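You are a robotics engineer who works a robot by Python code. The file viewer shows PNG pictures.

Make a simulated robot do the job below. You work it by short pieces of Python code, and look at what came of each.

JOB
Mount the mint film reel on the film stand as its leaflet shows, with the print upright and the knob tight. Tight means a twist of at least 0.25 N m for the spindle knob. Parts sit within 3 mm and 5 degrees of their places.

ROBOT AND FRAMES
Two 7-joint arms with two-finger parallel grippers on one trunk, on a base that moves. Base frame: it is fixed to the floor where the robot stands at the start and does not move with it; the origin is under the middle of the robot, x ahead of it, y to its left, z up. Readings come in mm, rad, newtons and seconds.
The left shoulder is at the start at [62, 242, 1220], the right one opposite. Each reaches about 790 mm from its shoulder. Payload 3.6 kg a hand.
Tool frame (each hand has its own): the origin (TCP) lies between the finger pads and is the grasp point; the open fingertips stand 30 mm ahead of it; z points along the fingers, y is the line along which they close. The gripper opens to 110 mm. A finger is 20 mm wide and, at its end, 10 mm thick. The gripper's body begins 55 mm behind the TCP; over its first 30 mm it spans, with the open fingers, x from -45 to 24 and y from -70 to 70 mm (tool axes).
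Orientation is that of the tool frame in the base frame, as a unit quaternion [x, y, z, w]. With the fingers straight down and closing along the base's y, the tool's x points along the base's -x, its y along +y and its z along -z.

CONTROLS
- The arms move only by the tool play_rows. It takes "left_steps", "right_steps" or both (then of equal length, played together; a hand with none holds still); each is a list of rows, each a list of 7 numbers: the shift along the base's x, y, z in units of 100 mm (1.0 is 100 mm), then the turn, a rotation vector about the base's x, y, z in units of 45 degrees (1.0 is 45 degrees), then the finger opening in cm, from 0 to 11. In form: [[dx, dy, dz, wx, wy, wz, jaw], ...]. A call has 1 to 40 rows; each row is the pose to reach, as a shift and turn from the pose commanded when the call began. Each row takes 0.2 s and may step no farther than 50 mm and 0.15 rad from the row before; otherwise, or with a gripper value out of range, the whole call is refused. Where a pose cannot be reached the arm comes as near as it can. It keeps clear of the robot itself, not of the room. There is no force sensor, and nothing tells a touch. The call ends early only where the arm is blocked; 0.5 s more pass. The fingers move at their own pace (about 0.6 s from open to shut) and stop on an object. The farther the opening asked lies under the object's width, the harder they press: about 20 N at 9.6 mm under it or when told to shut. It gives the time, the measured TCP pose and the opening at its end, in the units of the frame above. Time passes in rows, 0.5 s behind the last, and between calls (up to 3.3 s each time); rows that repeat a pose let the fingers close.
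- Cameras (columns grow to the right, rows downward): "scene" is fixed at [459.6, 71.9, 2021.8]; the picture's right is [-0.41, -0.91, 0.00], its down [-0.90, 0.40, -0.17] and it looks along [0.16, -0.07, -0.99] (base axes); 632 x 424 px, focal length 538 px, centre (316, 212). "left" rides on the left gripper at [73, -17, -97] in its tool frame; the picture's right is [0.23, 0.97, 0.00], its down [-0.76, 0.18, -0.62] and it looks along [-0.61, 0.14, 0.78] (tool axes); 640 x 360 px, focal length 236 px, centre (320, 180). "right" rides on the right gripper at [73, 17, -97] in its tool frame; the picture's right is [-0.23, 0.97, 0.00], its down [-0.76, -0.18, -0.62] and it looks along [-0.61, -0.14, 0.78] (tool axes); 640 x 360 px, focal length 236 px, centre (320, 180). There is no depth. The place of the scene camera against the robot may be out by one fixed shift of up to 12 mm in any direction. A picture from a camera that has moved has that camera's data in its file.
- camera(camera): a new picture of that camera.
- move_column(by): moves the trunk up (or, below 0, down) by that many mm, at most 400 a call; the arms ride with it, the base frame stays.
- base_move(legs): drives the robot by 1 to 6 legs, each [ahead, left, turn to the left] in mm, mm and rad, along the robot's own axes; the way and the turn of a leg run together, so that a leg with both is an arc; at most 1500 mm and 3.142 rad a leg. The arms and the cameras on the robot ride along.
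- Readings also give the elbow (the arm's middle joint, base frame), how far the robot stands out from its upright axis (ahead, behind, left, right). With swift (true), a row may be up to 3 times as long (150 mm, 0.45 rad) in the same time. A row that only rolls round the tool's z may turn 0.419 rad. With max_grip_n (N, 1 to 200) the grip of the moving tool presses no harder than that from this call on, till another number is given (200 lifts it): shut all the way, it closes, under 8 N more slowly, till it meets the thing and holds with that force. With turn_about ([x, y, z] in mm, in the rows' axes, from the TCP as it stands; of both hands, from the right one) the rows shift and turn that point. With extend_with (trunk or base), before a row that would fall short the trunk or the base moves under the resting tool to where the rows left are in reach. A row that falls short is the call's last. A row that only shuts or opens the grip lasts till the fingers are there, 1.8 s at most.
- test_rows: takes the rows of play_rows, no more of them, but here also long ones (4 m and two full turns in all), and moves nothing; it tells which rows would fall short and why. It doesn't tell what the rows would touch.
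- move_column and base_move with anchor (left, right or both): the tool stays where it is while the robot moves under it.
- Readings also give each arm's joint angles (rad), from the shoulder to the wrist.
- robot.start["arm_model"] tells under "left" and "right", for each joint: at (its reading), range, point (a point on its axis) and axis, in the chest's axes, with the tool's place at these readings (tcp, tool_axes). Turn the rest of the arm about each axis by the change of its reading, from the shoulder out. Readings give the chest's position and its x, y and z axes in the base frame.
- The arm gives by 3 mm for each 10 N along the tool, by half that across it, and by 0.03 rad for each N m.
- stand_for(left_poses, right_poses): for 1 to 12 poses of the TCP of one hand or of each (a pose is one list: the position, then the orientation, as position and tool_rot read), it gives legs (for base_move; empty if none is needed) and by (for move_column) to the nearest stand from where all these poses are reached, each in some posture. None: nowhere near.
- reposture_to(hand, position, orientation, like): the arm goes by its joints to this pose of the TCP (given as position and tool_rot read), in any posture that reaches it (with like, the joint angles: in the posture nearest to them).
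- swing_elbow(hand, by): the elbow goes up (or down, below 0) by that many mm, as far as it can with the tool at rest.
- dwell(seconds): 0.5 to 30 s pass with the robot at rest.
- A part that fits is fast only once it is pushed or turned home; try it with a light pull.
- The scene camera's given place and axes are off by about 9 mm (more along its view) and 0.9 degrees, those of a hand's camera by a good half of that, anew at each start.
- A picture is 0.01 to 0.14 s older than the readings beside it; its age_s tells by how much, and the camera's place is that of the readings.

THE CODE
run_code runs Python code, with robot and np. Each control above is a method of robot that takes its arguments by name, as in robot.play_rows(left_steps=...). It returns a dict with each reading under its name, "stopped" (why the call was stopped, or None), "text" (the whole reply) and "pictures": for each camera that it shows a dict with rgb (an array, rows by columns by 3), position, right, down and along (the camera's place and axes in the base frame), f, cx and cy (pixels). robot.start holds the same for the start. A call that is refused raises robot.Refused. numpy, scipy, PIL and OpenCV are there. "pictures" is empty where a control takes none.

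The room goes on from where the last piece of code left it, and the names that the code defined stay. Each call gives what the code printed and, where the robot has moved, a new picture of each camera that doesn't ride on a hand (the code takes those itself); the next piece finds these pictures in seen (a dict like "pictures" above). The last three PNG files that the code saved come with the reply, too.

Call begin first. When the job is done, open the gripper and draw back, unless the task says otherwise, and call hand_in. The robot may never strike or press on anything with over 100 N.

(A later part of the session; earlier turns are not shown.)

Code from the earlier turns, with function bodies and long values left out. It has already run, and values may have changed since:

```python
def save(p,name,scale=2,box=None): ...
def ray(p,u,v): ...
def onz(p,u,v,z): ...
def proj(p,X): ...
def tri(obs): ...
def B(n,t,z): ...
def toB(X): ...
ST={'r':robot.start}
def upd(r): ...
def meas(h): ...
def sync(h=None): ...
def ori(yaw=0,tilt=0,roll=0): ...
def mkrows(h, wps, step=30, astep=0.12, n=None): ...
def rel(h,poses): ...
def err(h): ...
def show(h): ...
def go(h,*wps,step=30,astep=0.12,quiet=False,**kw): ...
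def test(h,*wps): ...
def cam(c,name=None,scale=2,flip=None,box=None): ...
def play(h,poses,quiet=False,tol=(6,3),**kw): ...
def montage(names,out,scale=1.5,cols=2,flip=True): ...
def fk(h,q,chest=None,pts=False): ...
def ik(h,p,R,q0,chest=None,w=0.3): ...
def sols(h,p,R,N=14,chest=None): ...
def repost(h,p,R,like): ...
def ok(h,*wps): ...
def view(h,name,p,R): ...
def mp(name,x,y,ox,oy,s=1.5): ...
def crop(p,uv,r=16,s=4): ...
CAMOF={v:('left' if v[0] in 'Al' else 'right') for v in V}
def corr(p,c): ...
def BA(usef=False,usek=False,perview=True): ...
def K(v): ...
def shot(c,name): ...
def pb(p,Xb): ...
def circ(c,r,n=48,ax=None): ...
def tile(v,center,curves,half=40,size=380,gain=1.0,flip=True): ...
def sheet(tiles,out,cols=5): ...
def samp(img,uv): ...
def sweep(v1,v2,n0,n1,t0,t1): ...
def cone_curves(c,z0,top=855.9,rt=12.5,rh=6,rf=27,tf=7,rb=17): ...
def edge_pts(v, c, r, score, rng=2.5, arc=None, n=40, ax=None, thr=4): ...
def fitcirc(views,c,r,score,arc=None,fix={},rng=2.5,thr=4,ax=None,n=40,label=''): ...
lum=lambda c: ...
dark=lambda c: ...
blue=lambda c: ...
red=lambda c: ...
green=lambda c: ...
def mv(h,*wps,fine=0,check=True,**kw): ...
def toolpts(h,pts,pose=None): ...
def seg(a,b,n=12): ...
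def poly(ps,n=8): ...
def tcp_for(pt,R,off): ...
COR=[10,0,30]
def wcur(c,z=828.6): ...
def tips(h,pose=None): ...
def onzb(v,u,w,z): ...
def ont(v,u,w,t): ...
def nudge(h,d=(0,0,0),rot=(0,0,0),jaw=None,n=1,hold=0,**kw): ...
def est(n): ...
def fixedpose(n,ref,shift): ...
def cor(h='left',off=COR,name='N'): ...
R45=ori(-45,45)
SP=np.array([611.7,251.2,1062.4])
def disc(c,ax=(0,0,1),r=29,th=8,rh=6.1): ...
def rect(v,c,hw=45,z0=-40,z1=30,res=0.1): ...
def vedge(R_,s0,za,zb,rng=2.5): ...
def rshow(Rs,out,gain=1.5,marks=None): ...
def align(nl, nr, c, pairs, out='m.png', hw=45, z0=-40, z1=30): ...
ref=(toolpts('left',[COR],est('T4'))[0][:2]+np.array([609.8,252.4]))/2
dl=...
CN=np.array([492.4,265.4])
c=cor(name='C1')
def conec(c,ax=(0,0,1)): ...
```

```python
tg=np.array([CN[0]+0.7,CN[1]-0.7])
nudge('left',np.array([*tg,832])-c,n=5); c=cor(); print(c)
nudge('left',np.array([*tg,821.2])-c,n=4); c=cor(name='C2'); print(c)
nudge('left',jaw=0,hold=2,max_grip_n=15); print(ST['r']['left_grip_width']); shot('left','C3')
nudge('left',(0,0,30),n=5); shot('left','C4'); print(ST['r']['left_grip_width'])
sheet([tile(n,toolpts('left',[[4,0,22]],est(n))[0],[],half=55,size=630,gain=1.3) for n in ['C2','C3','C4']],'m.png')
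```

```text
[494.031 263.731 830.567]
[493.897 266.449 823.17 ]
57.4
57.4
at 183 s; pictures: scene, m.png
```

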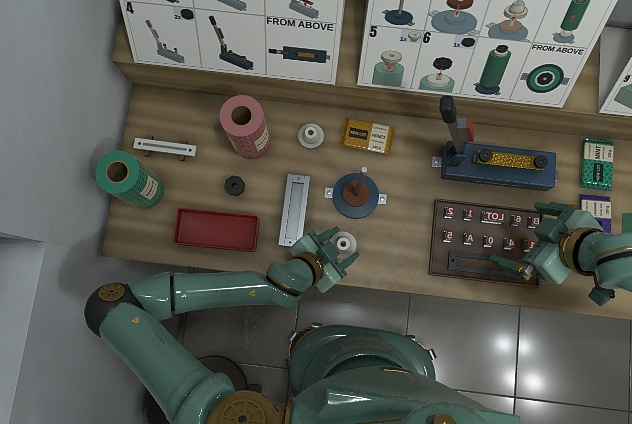

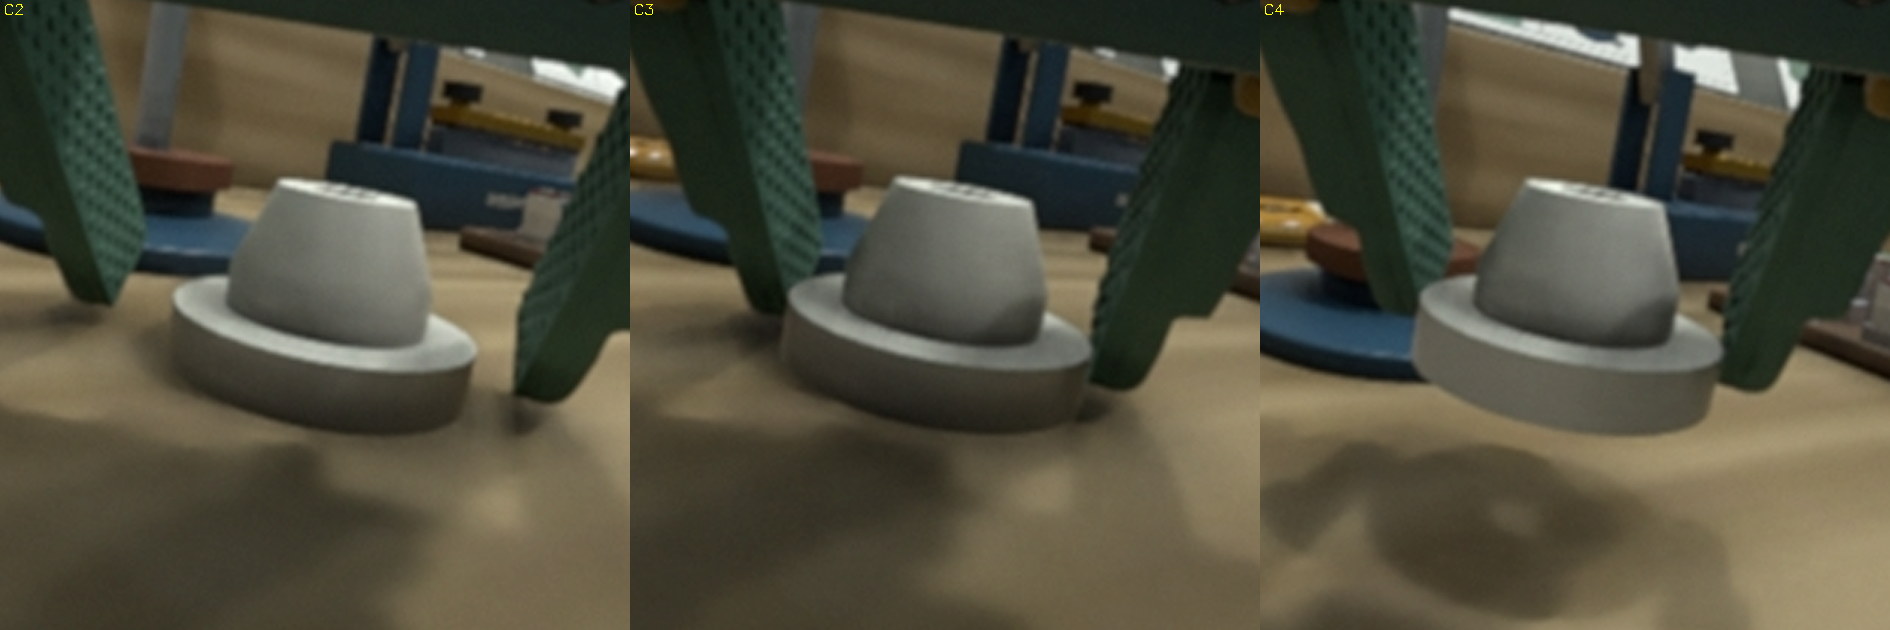

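```python
mv('left',(tcp_for([495,190,890],R45,COR),R45),(tcp_for([540,150,950],R45,COR),R45),(tcp_for([560,150,1050],R45,COR),R45),(tcp_for([580,170,1092],R45,COR),R45),(tcp_for([SP[0]-1,SP[1]+1,1092],R45,COR),R45),step=15)
mv('right',([540,70,1110],ori(55,35)),([570,168,1088],ori(55,35)))
c=cor(); nudge('left',(SP[0]-1-c[0],SP[1]+1-c[1],1070-c[2]),n=4)
upd(robot.dwell(seconds=0.5))
shot('left','T2'); shot('right','T2r'); print(toolpts('left',[COR],est('T2')),ST['r']['left_grip_width'])
rshow([rect(n,SP,z0=-35,z1=50) for n in ['T2','T2r']],'m.png',gain=1.2)
```

```text
left pos [ 602.9  260.5 1118.9] err [ 2.2 -1.7 -1.4] [-0.28  0.09  0.04] grip 57.4 q [1.52, 0.909, -1.276, 2.136, 1.571, -1.232, 0.829] elb [ 380.  613. 1196.]
right pos [ 570.2  166.1 1093.1] err [ 0.2 -1.9  5.1] [-0.11  0.26 -0.06] grip 110.1 q [1.909, 0.429, -1.737, 1.958, 1.651, -1.086, 0.986] elb [ 458. -205. 1282.]
[[ 609.135  254.495 1068.664]] 57.4
at 194 s; pictures: scene, m.png
```

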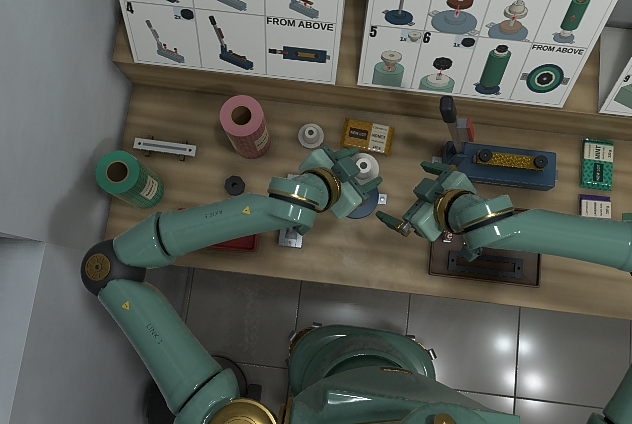

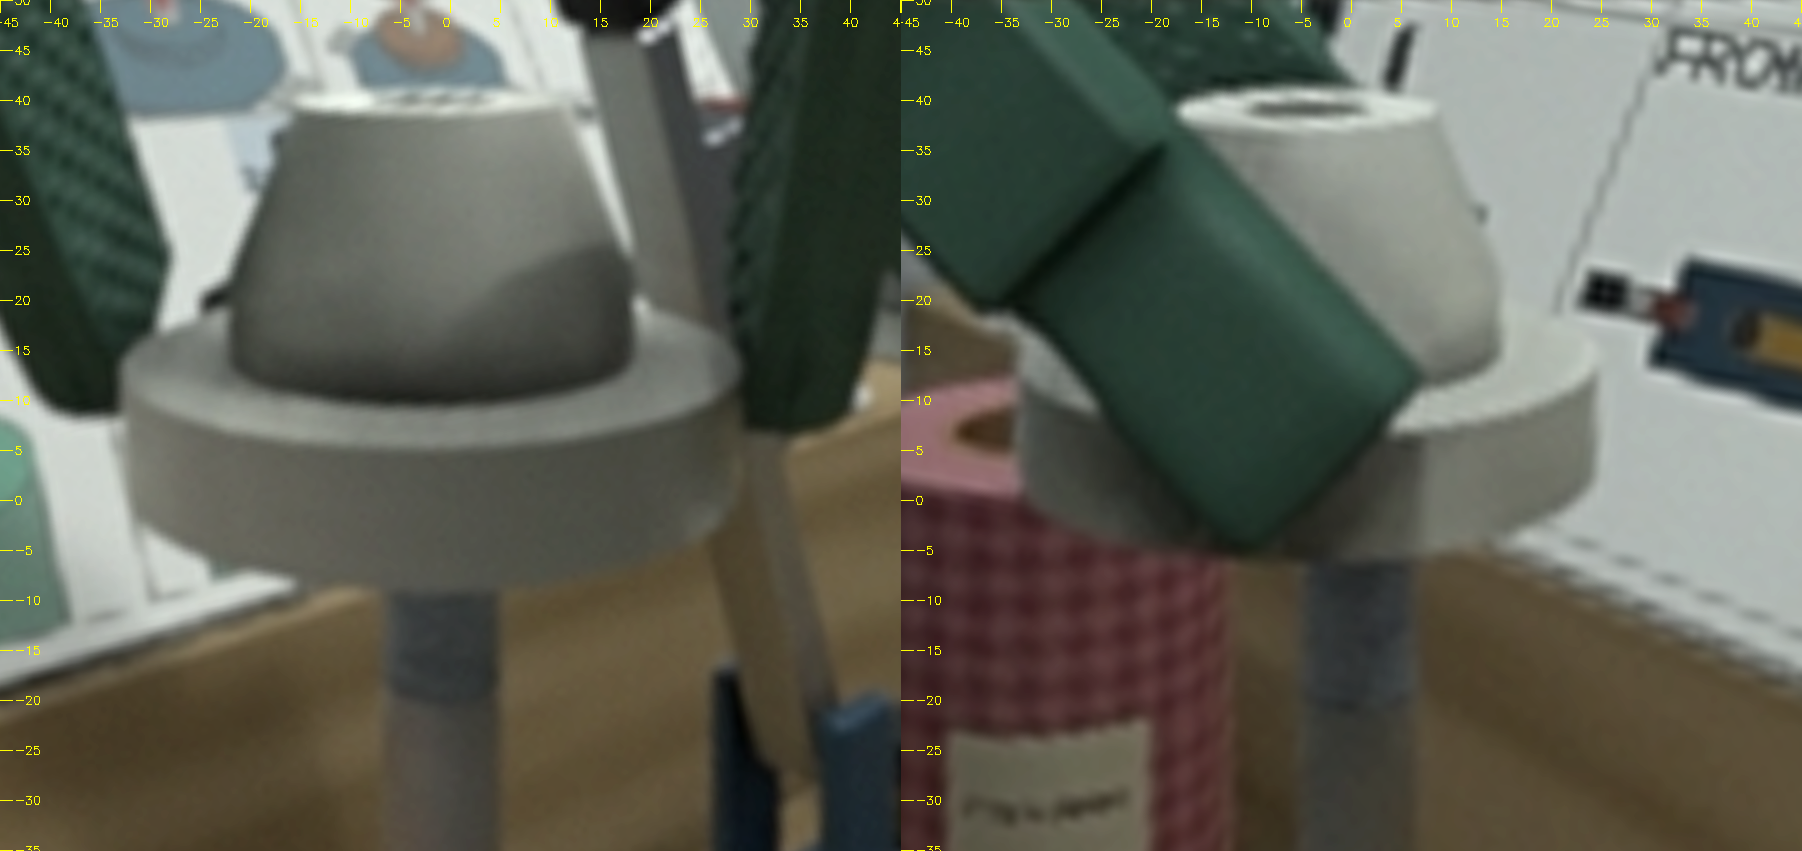

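```python
d=align('T2','T2r',SP,[[(30.7,(4,8),(1,6),-2),(6,(-34,-22),(-34,-22),-0.7)],[(29,(5,10),(5,11),-4.3),(6,(-34,-22),(-34,-22),1)]],z1=50)
nudge('left',(d[0],d[1],-2.5),n=2)
shot('left','T3'); shot('right','T3r')
d=align('T3','T3r',SP,[[(30,(2,5),(0,4),0),(6,(-34,-22),(-34,-22),0)],[(29.3,(3,7),(3,8),0.7),(6,(-34,-22),(-34,-22),0.7)]],z1=50)
```

```text
w 60.41 c -2.28  w 11.82 c -0.92  u [-0.641 -0.767] D 141
  w 58.34 c -4.69  w 12.00 c 0.40  u [ 0.803 -0.596] D 201
move by [ 3.1  -4.36]
  w 58.92 c 0.99  w 11.92 c 0.90  u [-0.626 -0.78 ] D 135
  w 58.25 c 0.93  w 11.99 c 0.42  u [ 0.803 -0.596] D 201
move by [-0.35  0.39]
at 194 s; pictures: scene, m.png
```

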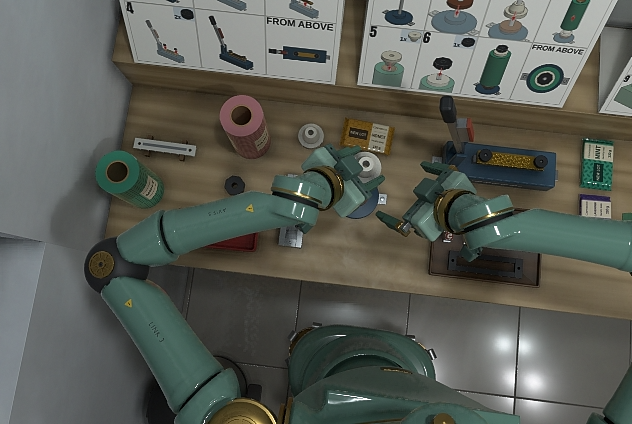

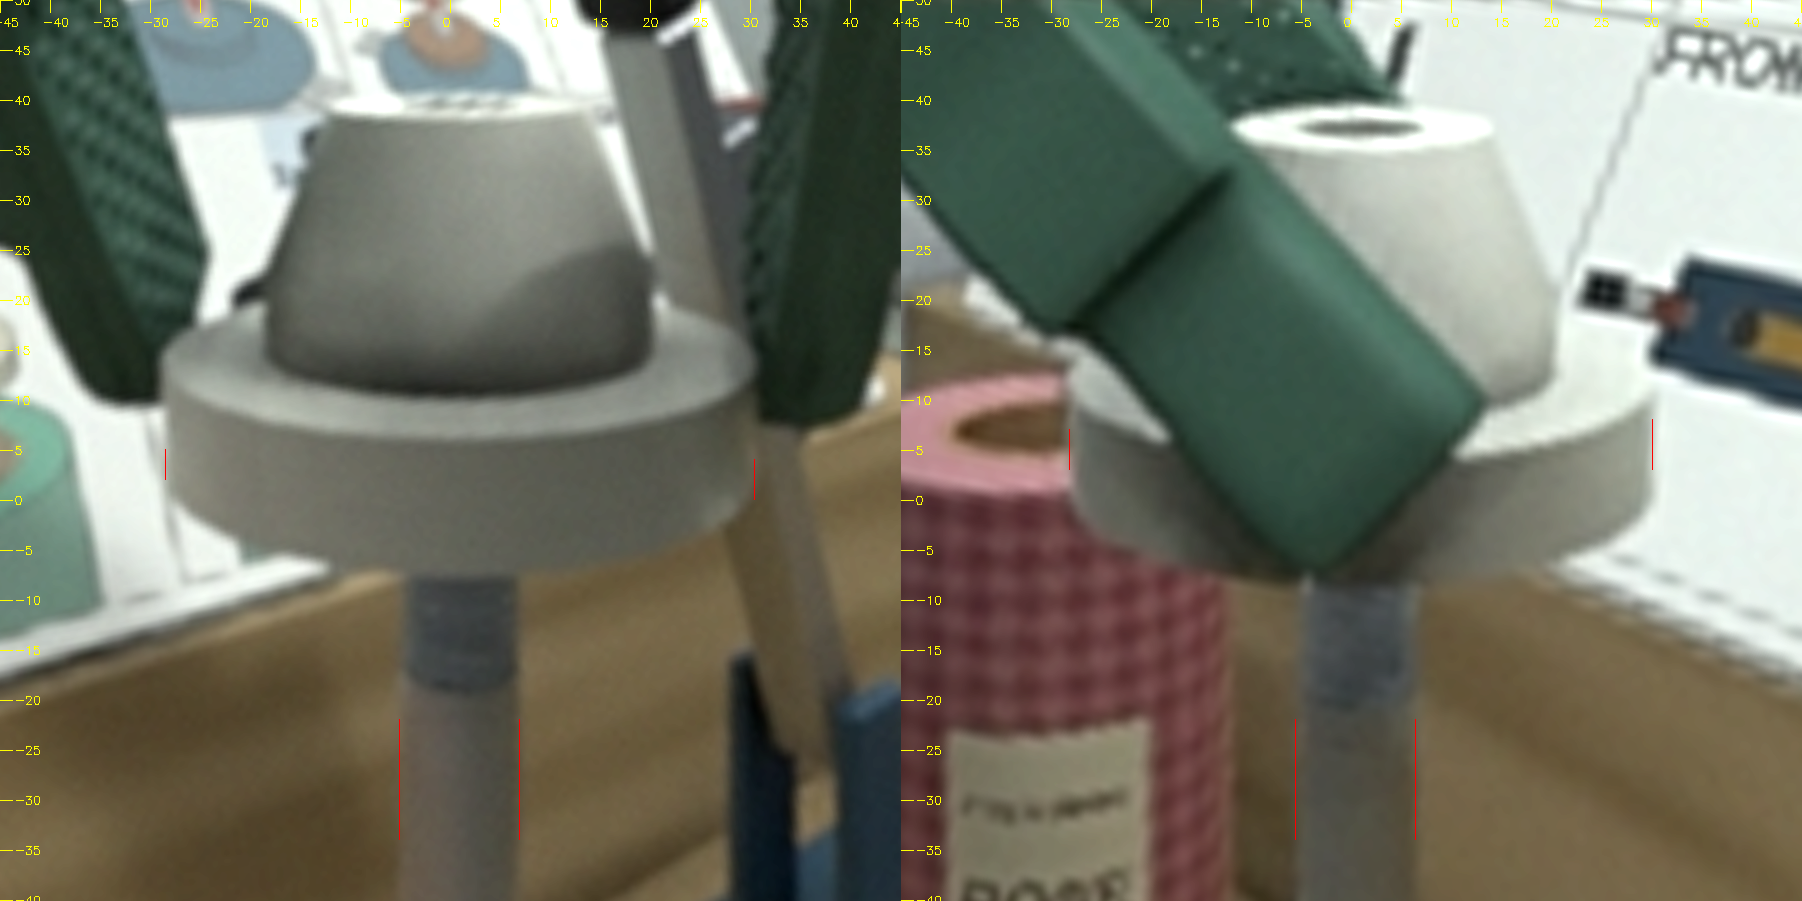

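```python
nudge('left',(-0.3,0.3,-3),n=2)
nudge('left',(0,0,-6),n=4)
shot('left','T4'); shot('right','T4r'); print(ST['r']['left_grip_width'],toolpts('left',[COR],est('T4')))
d=align('T4','T4r',SP,[[(29.6,(-7,-3),(-9,-5),0),(6,(-38,-26),(-38,-26),0)],[(29.3,(-7,-2),(-7,-2),0.5),(6,(-38,-26),(-38,-26),0.5)]],z1=50)
```

```text
57.4 [[ 611.674  248.601 1059.583]]
  w 59.00 c 1.36  w 11.85 c 0.58  u [-0.624 -0.781] D 134
  w 58.69 c 0.59  w 12.09 c 0.38  u [ 0.803 -0.596] D 201
move by [0.31 0.76]
at 196 s; pictures: scene, m.png
```

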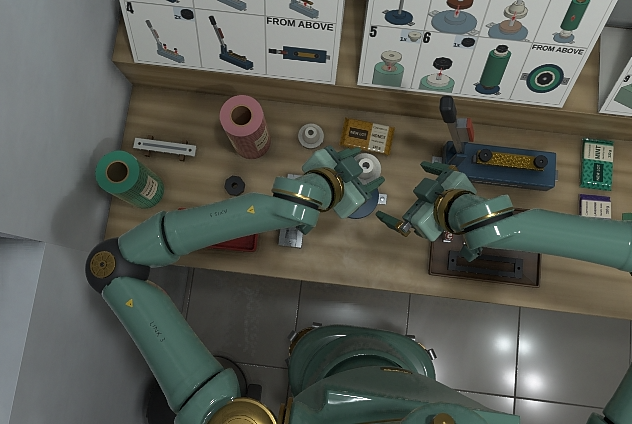

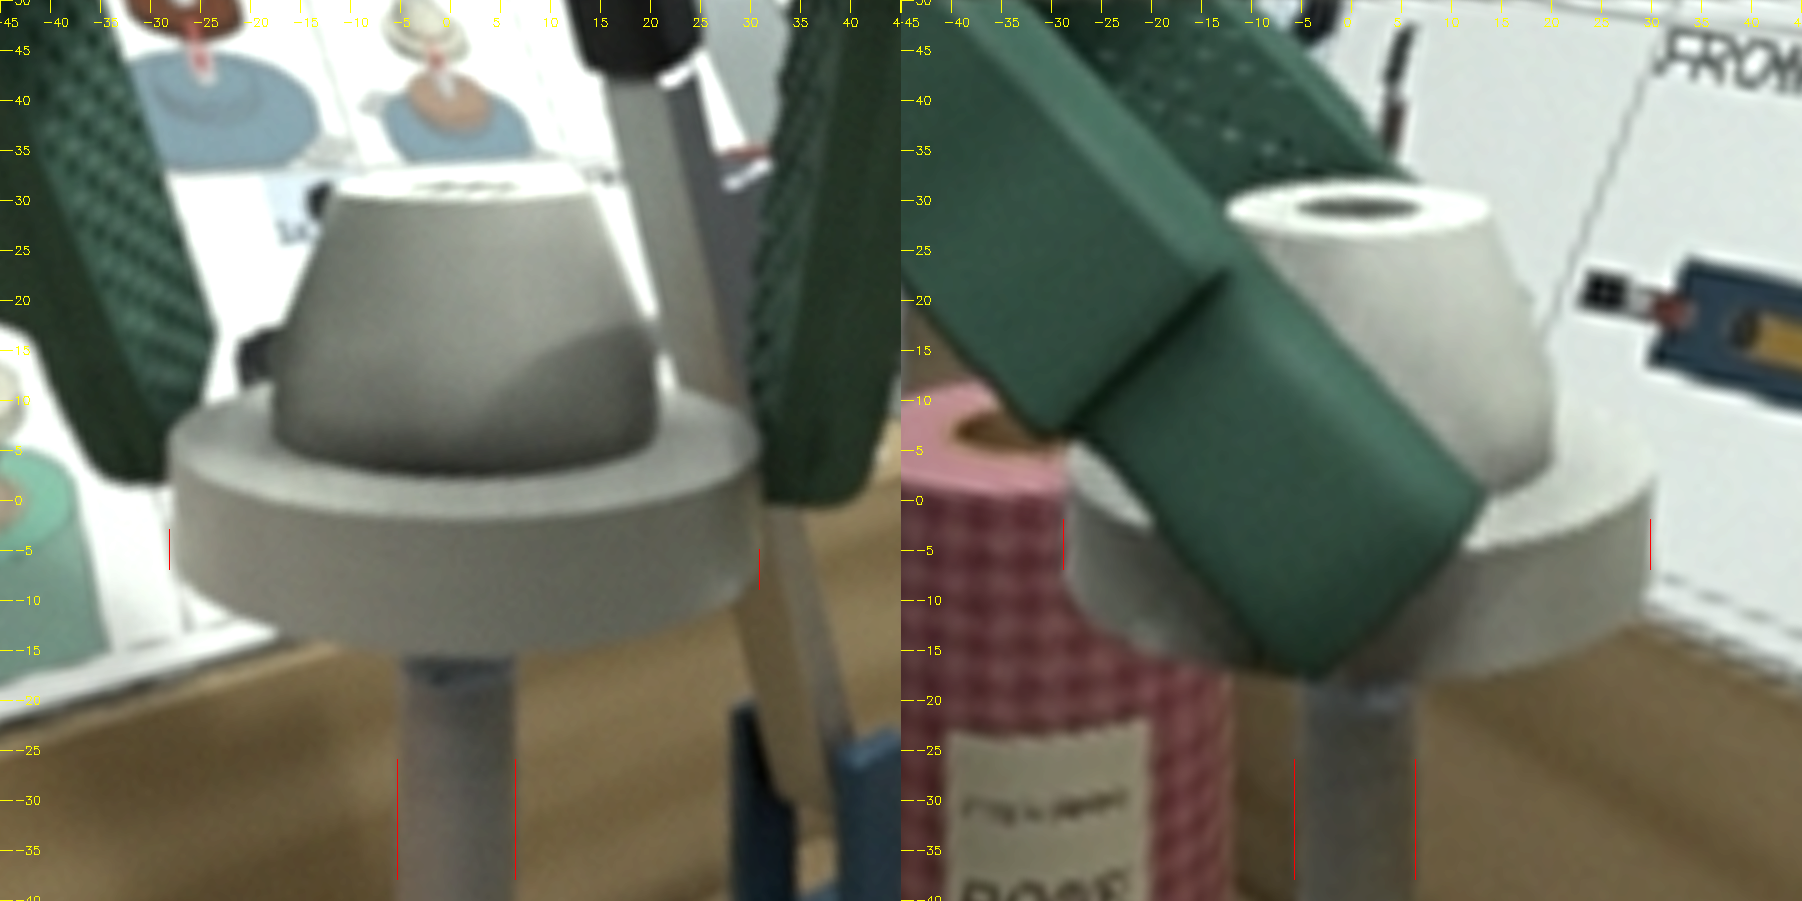

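```python
nudge('left',(0.3,0.6,-8),n=4); c1=cor(); print(c1)
mv('right',([540,110,1060],ori(55,35)),([530,110,980],ori(55,35)))
nudge('left',(0,0,-12),n=4); c2=cor(); print(c2)
nudge('left',(0,0,-15),n=4); c3=cor(); print(c3)
ref=(c1+c2+c3)[:2]/3; dl=np.zeros(2); c=c3
for dz in [30,35,35,35,22]:
    z_=c[2]; nudge('left',(dl[0],dl[1],-dz),n=max(2,dz//6)); c=cor(); dl=np.clip(0.6*(ref-c[:2]),-1.5,1.5)
    print(c.round(1),ST['r']['left_grip_width'])
    if abs(ST['r']['left_grip_width']-57.4)>2 or c[2]>z_-dz+4: break
shot('left','T5'); shot('right','T5r')
rshow([rect(n,[SP[0],SP[1],852],z0=-25,z1=60) for n in ['T5','T5r']],'m.png',gain=1.2)
```

```text
[ 612.59   249.441 1051.109]
right pos [525.4 111.4 982. ] err [-4.6  1.4  2. ] [-0.02  0.01 -0.09] grip 110.1 q [1.651, 0.614, -1.845, 2.178, 1.203, -1.037, 1.117] elb [ 440. -258. 1206.]
[ 612.042  250.2   1038.6  ]
[ 611.75   250.358 1022.626]
[612.9 251.  993.9] 57.4
[611.6 249.3 958.9] 57.4
[612.1 250.2 922.9] 57.4
[611.9 249.3 889.5] 57.4
[612.1 250.6 866.4] 57.4
at 208 s; pictures: scene, m.png
```

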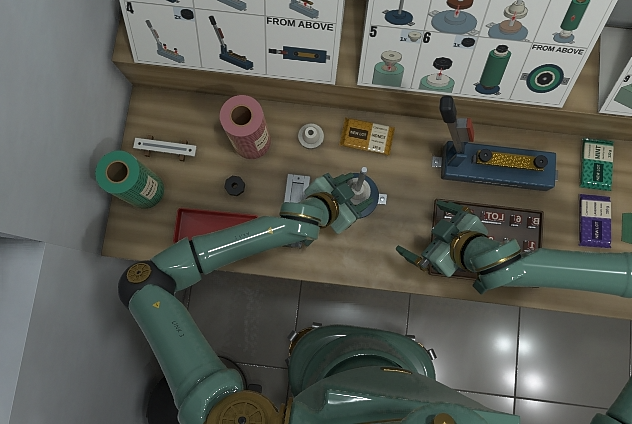

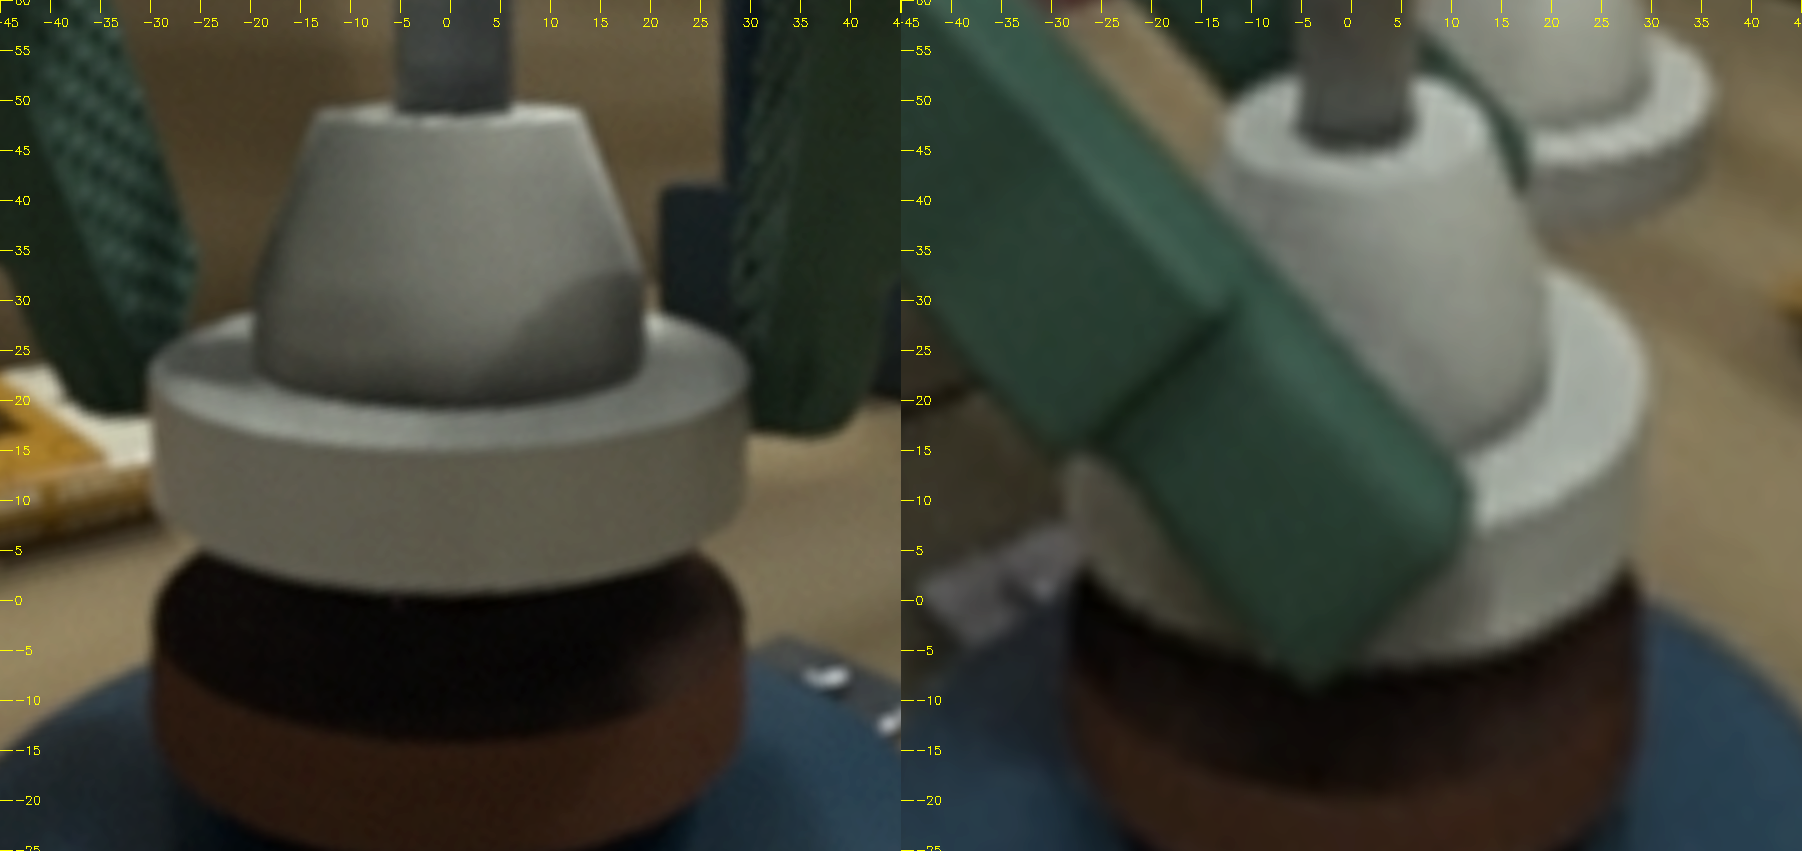

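```python
nudge('left',(0,0,-11.8),n=4)
nudge('left',jaw=7.8,hold=2)
nudge('left',(-35,35,40),n=4); shot('left','T7'); shot('right','T7r')
rshow([rect(n,[SP[0],SP[1],852],z0=-30,z1=50) for n in ['T7','T7r']],'m.png',gain=1.2)
mv('left',(tcp_for([560,300,1000],R45,COR),R45,11),([540,400,1100],ori(-10,20)),([530,560,1080],ori(40,10)))
mv('right',([520,20,1050],ori(55,35)),([520,-30,1120],ori(55,25)))
view('left','M1',[520,600,1040],ori(55,15)); CAMOF['M1']='left'
montage(['M1'],'m2.png',2.5,1)
```

```text
left pos [ 530.4  560.6 1083.3] err [0.4 0.6 3.3] [-0.03  0.1  -0.06] grip 109.9 q [1.726, 1.377, -1.459, 1.998, 2.157, -2.042, 1.986] elb [ 254.  682. 1231.]
right pos [ 524.1  -30.  1118.5] err [ 4.1 -0.  -1.5] [ 0.26 -0.44  0.05] grip 110.1 q [2.117, 1.021, -1.833, 2.241, 2.061, -1.285, 0.613] elb [ 342. -351. 1298.]
left pos [ 519.7  597.9 1035.8] err [-0.3 -2.1 -4.2] [0.18 0.12 0.08] grip 109.9 q [1.642, 1.454, -1.543, 2.019, 1.902, -1.885, 2.133] elb [ 235.  686. 1222.]
at 219 s; pictures: scene, m.png, m2.png
```

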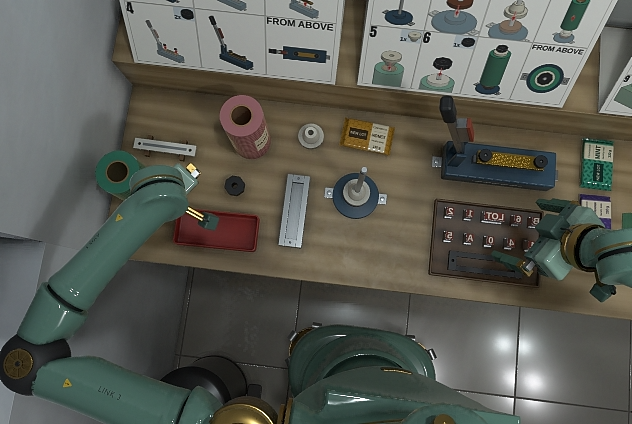

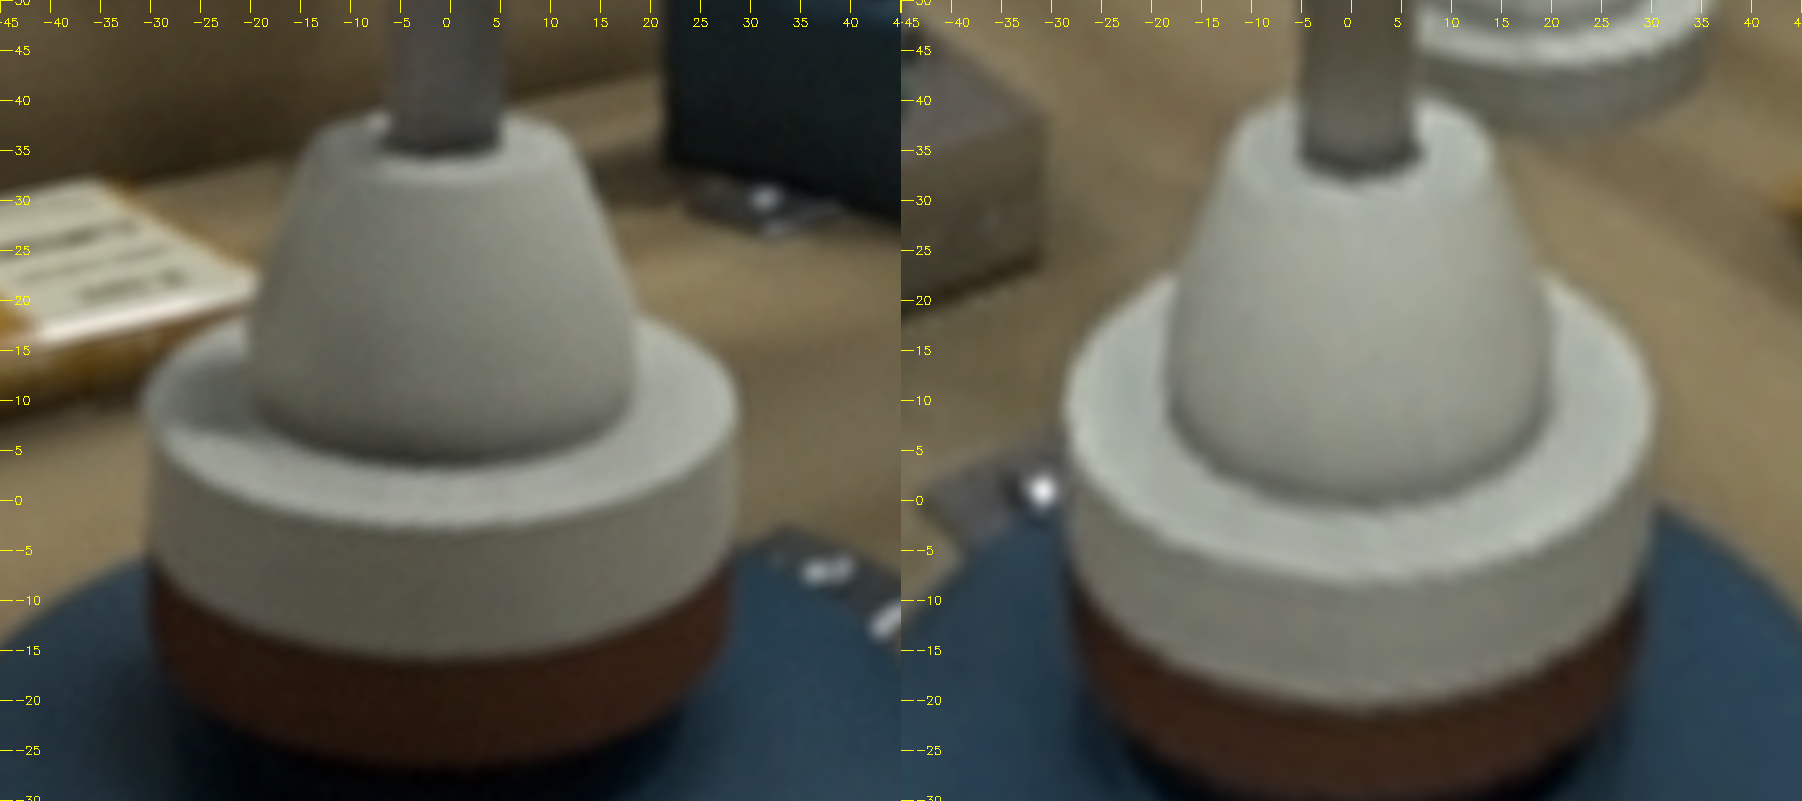

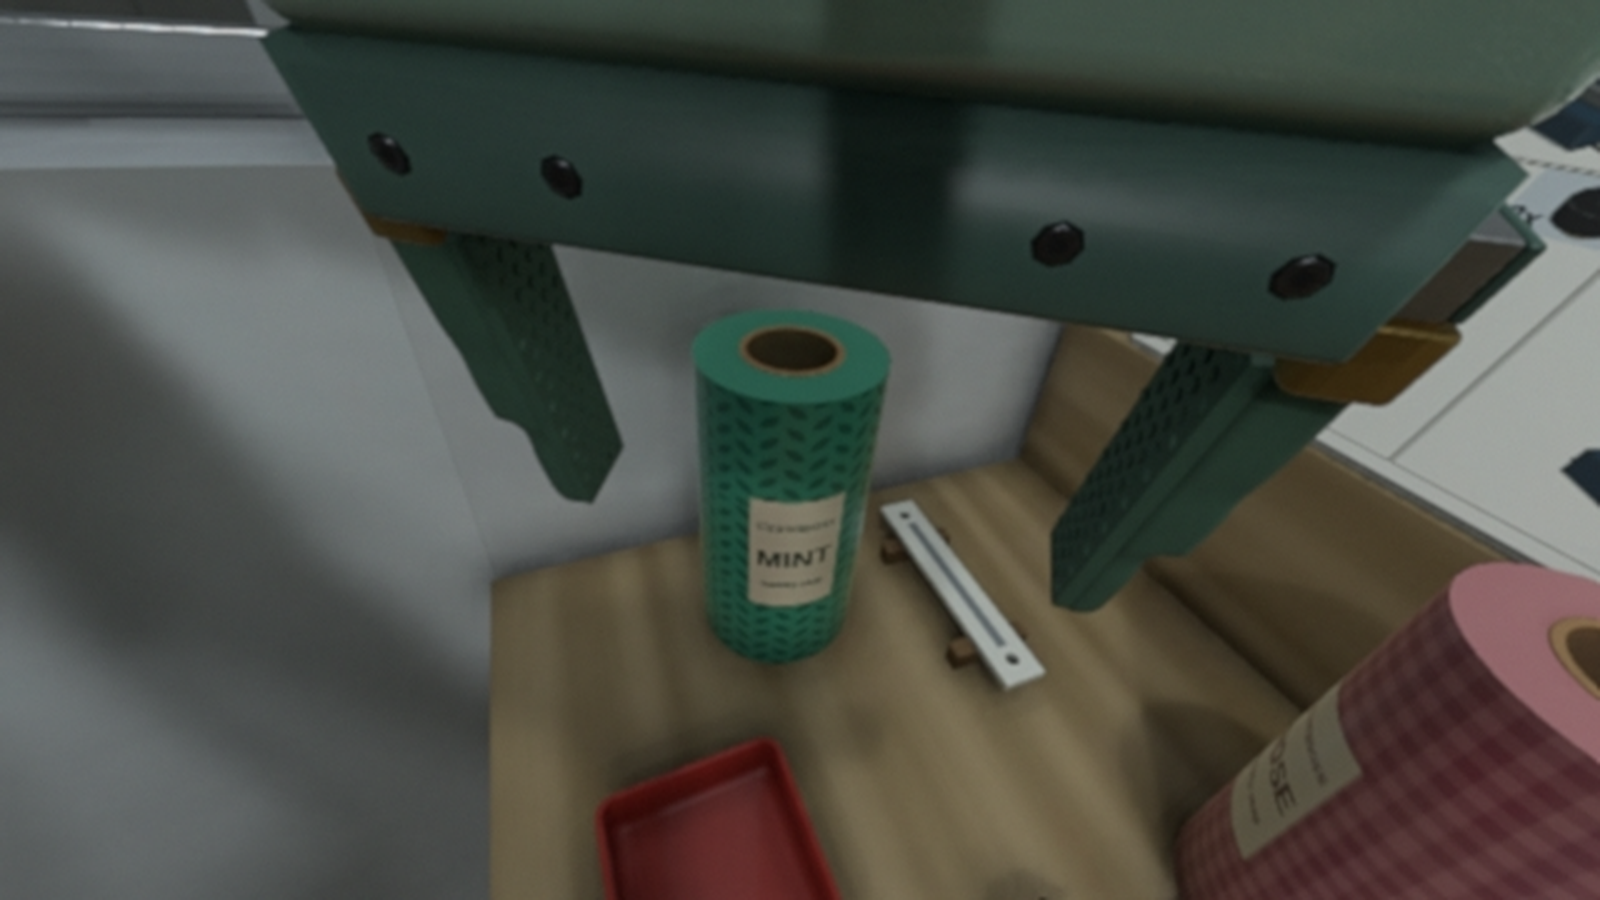

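```python
x=fitcirc(['M1','A1','A2','l1'],[565,723.3,991],19.7,dark,label='mint hole',rng=4)
x=fitcirc(['M1'],[565,723.3,991],19.7,dark,label='mint hole',rng=4,fix={2:991,3:19.7})
MR=np.array([565,723.3,991.])
qn=ST['r']['left_joint angles']
for yaw,tilt in [(60,25),(70,25),(80,20)]:
    R_=ori(yaw,tilt)
    for p_ in [MR-[0,0,12],MR+[0,0,60],[560,600,1100]]:
        q,e=ik('left',p_,R_,qn); Pq=fk('left',q,None,True); print(yaw,tilt,q.round(2),round(e,1),'elb',Pq[3].round(),'wr',Pq[5].round())
for yaw in [-40,-20,0]:
    for z in [1245,1020]:
        q,e=ik('left',[SP[0],SP[1],z],ori(yaw,25),qn); Pq=fk('left',q,None,True); print(yaw,z,q.round(2),round(e,1),'elb',Pq[3].round(),'wr',Pq[5].round())
```

```text
mint hole [564.9 724.  990.5  19.7] n 149 med 0.21
mint hole [564.2 723.1 991.   19.7] n 40 med 0.29
60 25 [ 1.51  1.42 -1.61  1.63  1.53 -1.49  1.81] 0.0 elb [ 243.  685. 1211.] wr [ 525.  654. 1151.]
60 25 [ 1.64  1.44 -1.53  1.66  1.68 -1.74  1.82] 0.0 elb [ 237.  687. 1223.] wr [ 525.  654. 1223.]
60 25 [ 1.79  1.32 -1.53  1.95  1.94 -2.14  2.36] 0.0 elb [ 273.  677. 1237.] wr [ 520.  530. 1272.]
70 25 [ 1.52  1.37 -1.61  1.59  1.56 -1.6   2.02] 0.0 elb [ 256.  682. 1209.] wr [ 538.  648. 1151.]
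70 25 [ 1.65  1.4  -1.53  1.62  1.71 -1.84  2.04] 0.0 elb [ 250.  684. 1223.] wr [ 538.  648. 1223.]
70 25 [ 1.84  1.28 -1.6   1.91  2.02 -2.23  2.59] 0.0 elb [ 285.  672. 1242.] wr [ 533.  525. 1272.]
80 20 [ 1.53  1.33 -1.6   1.5   1.7  -1.68  2.13] 0.0 elb [ 269.  678. 1208.] wr [ 554.  659. 1157.]
80 20 [ 1.67  1.35 -1.54  1.52  1.84 -1.93  2.19] 0.0 elb [ 265.  680. 1224.] wr [ 554.  659. 1229.]
80 20 [ 1.89  1.25 -1.66  1.82  2.14 -2.25  2.73] 0.0 elb [ 293.  668. 1249.] wr [ 549.  536. 1278.]
-40 1245 [ 1.86  0.59 -1.17  1.73  2.27 -2.02  1.14] 0.0 elb [ 436.  533. 1283.] wr [ 550.  303. 1417.]
-40 1020 [ 1.47  0.7  -1.41  1.92  1.65 -1.51  0.97] 0.0 elb [ 420.  561. 1174.] wr [ 550.  303. 1192.]
-20 1245 [ 1.96  0.57 -1.3   1.76  2.23 -2.03  1.53] 0.0 elb [ 434.  526. 1307.] wr [ 536.  279. 1417.]
-20 1020 [ 1.52  0.65 -1.48  1.96  1.57 -1.62  1.47] 0.0 elb [ 431.  548. 1184.] wr [ 536.  279. 1192.]
0 1245 [ 2.06  0.51 -1.43  1.74  2.25 -2.08  1.93] 0.0 elb [ 432.  510. 1334.] wr [ 531.  251. 1417.]
0 1020 [ 1.57  0.58 -1.54  1.94  1.6  -1.79  1.94] 0.0 elb [ 444.  527. 1194.] wr [ 531.  251. 1192.]
at 219 s; pictures: none, as the robot has not moved
```

```python
RM=ori(60,25); MR=np.array([564.7,723.3,991.])
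mv('left',([545,680,1070],RM,11),(MR+[0,0,55],RM),step=20)
c=cor(off=[0,0,0],name='M2'); print(c)
x=fitcirc(['M2'],MR,19.7,dark,label='mint hole',rng=4,fix={2:991,3:19.7})
if np.linalg.norm(x[:2]-MR[:2])<4:
    nudge('left',MR+[0,0,10]-c,n=5); c=cor(off=[0,0,0],name='M3'); print(c)
    nudge('left',MR+[0,0,-15]-c,n=4); c=cor(off=[0,0,0],name='M4'); print(c)
    montage(['M2','M4'],'m.png')
```

```text
left pos [ 562.3  725.1 1050.3] err [-2.4  1.8  4.3] [ 0.02 -0.26  0.23] grip 109.9 q [1.597, 1.447, -1.484, 1.665, 1.674, -1.735, 1.829] elb [ 233.  688. 1222.]
[ 563.204  724.354 1050.698]
mint hole [565.5 723.8 991.   19.7] n 40 med 0.29
[564.729 723.672 999.804]
[565.309 722.769 976.315]
at 224 s; pictures: scene, m.png
```

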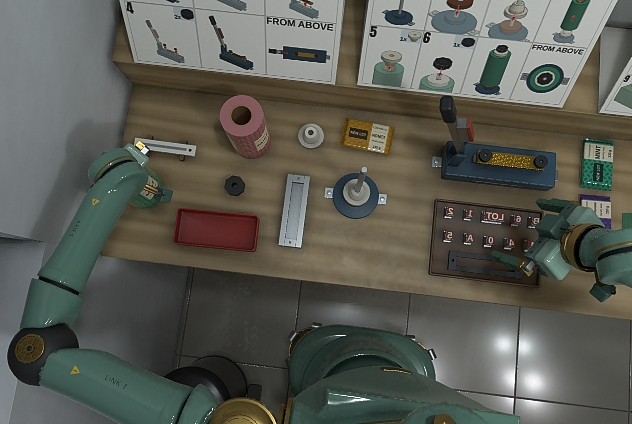

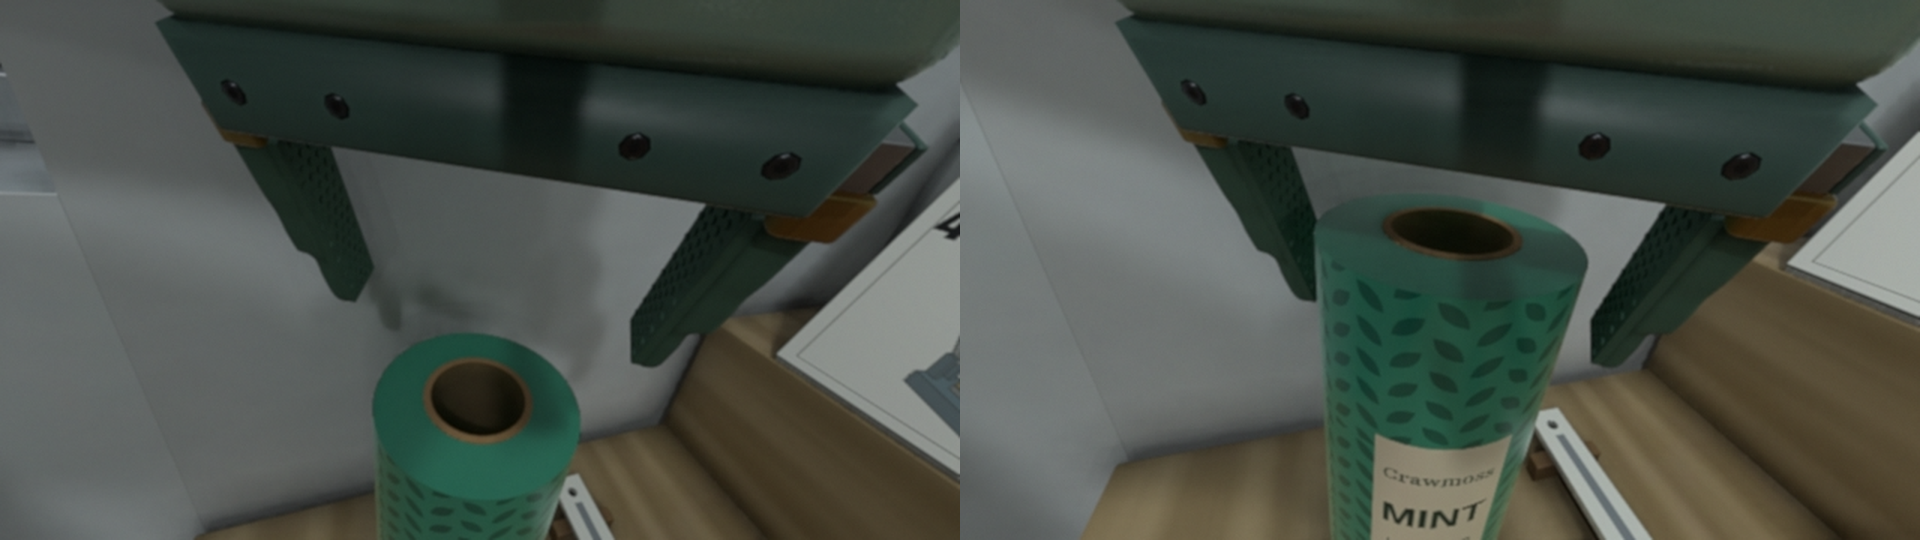

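```python
nudge('left',jaw=0,hold=2,max_grip_n=40); print(ST['r']['left_grip_width']); shot('left','M5')
nudge('left',(0,0,25),n=6); upd(robot.dwell(seconds=1)); c=cor(off=[0,0,0],name='M6'); print(c,ST['r']['left_grip_width'])
for n in ['M5','M6']:
    t_=toolpts('left',[[0,0,0]],est(n))[0]
    x=fitcirc([n],t_+[0,0,15],19.7,dark,rng=4,fix={3:19.7}); print(x[:3]-t_)
montage(['M5','M6'],'m.png')
```

```text
85.8
[ 566.295  724.939 1000.489] 85.8
 [564.9 722.4 991.4  19.7] n 38 med 0.19
[-0.472 -0.746 15.274]
 [ 566.4  725.1 1015.5   19.7] n 39 med 0.2
[ 0.097  0.185 15.016]
at 227 s; pictures: scene, m.png
```

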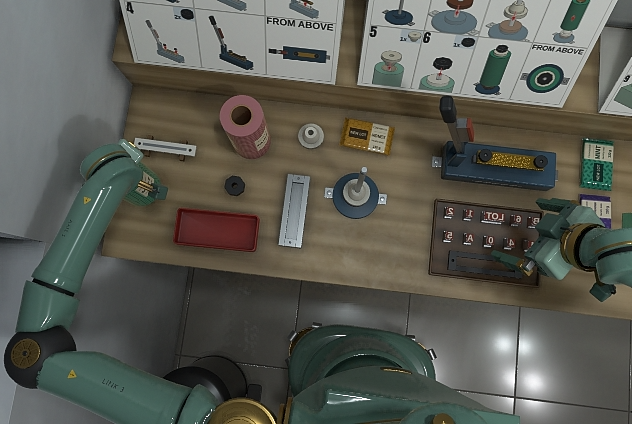

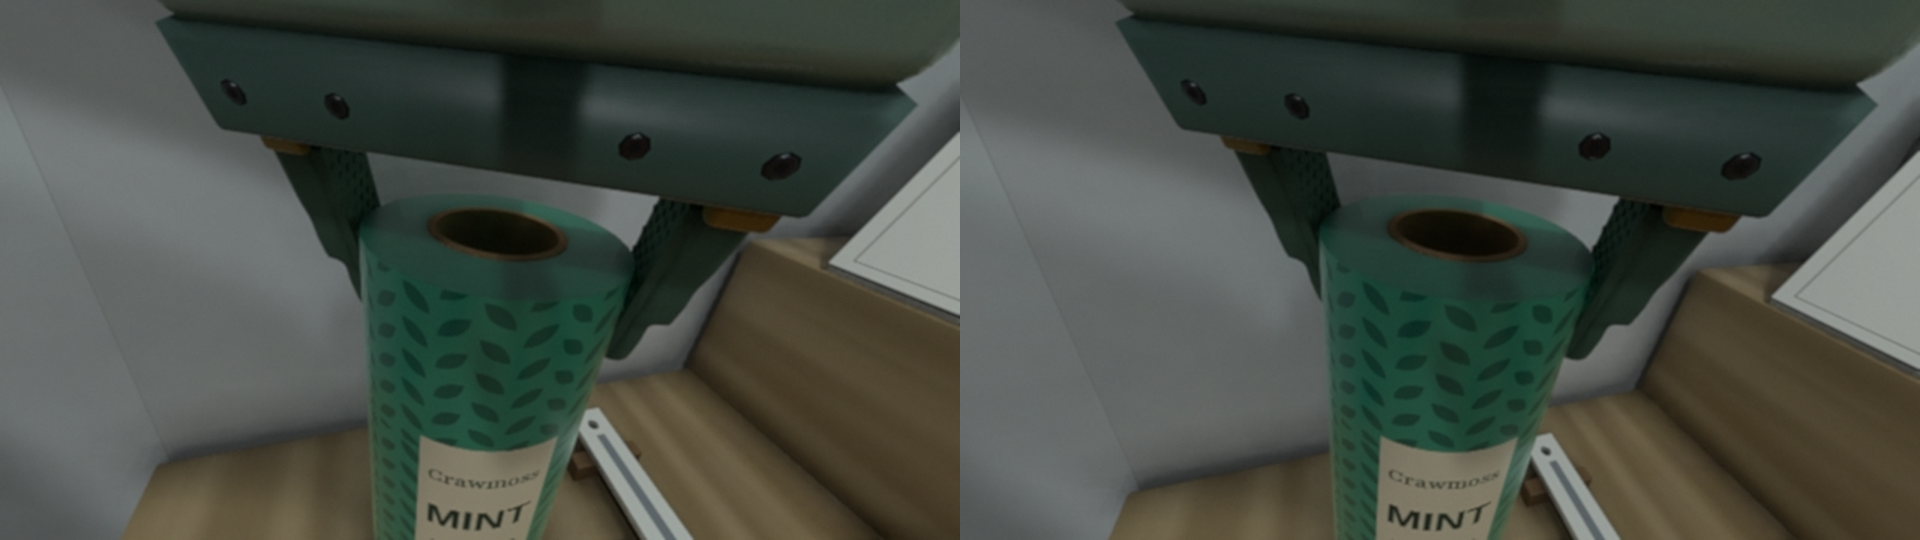

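```python
RS=ori(-30,25)
mv('left',([560,690,1040],RM),([560,560,1050],ori(30,25)),([570,420,1060],ori(0,25)),([580,400,1245],ori(-15,25)),step=15,astep=0.06)
mv('left',([SP[0],SP[1],1245],RS),step=15,astep=0.06)
mv('right',([530,50,1100],ori(55,40)),([550,130,1080],ori(55,42)))
upd(robot.dwell(seconds=0.5))
c=cor(off=[0,0,0],name='M7'); shot('right','M7r'); print(c,ST['r']['left_grip_width'])
montage(['M7','M7r'],'m2.png')
rshow([rect('M7r',SP,hw=70,z0=-50,z1=70,res=0.15)],'m.png')
```

```text
left pos [ 580.6  397.4 1245.4] err [ 0.6 -2.6  0.4] [-0.01  0.01 -0.13] grip 85.8 q [2.063, 1.005, -1.375, 1.937, 2.334, -2.004, 1.363] elb [ 343.  632. 1298.]
left pos [ 611.6  252.6 1244.2] err [-0.1  1.4 -0.8] [-0.09  0.27 -0.14] grip 85.8 q [2.011, 0.609, -1.356, 1.747, 2.26, -1.901, 1.267] elb [ 422.  536. 1315.]
right pos [ 547.   130.8 1080.3] err [-3.   0.8  0.3] [-0.23  0.26 -0.44] grip 110.1 q [1.899, 0.604, -1.78, 2.178, 1.395, -0.977, 1.101] elb [ 441. -256. 1268.]
[ 611.222  252.464 1245.348] 85.8
at 241 s; pictures: scene, m2.png, m.png
```

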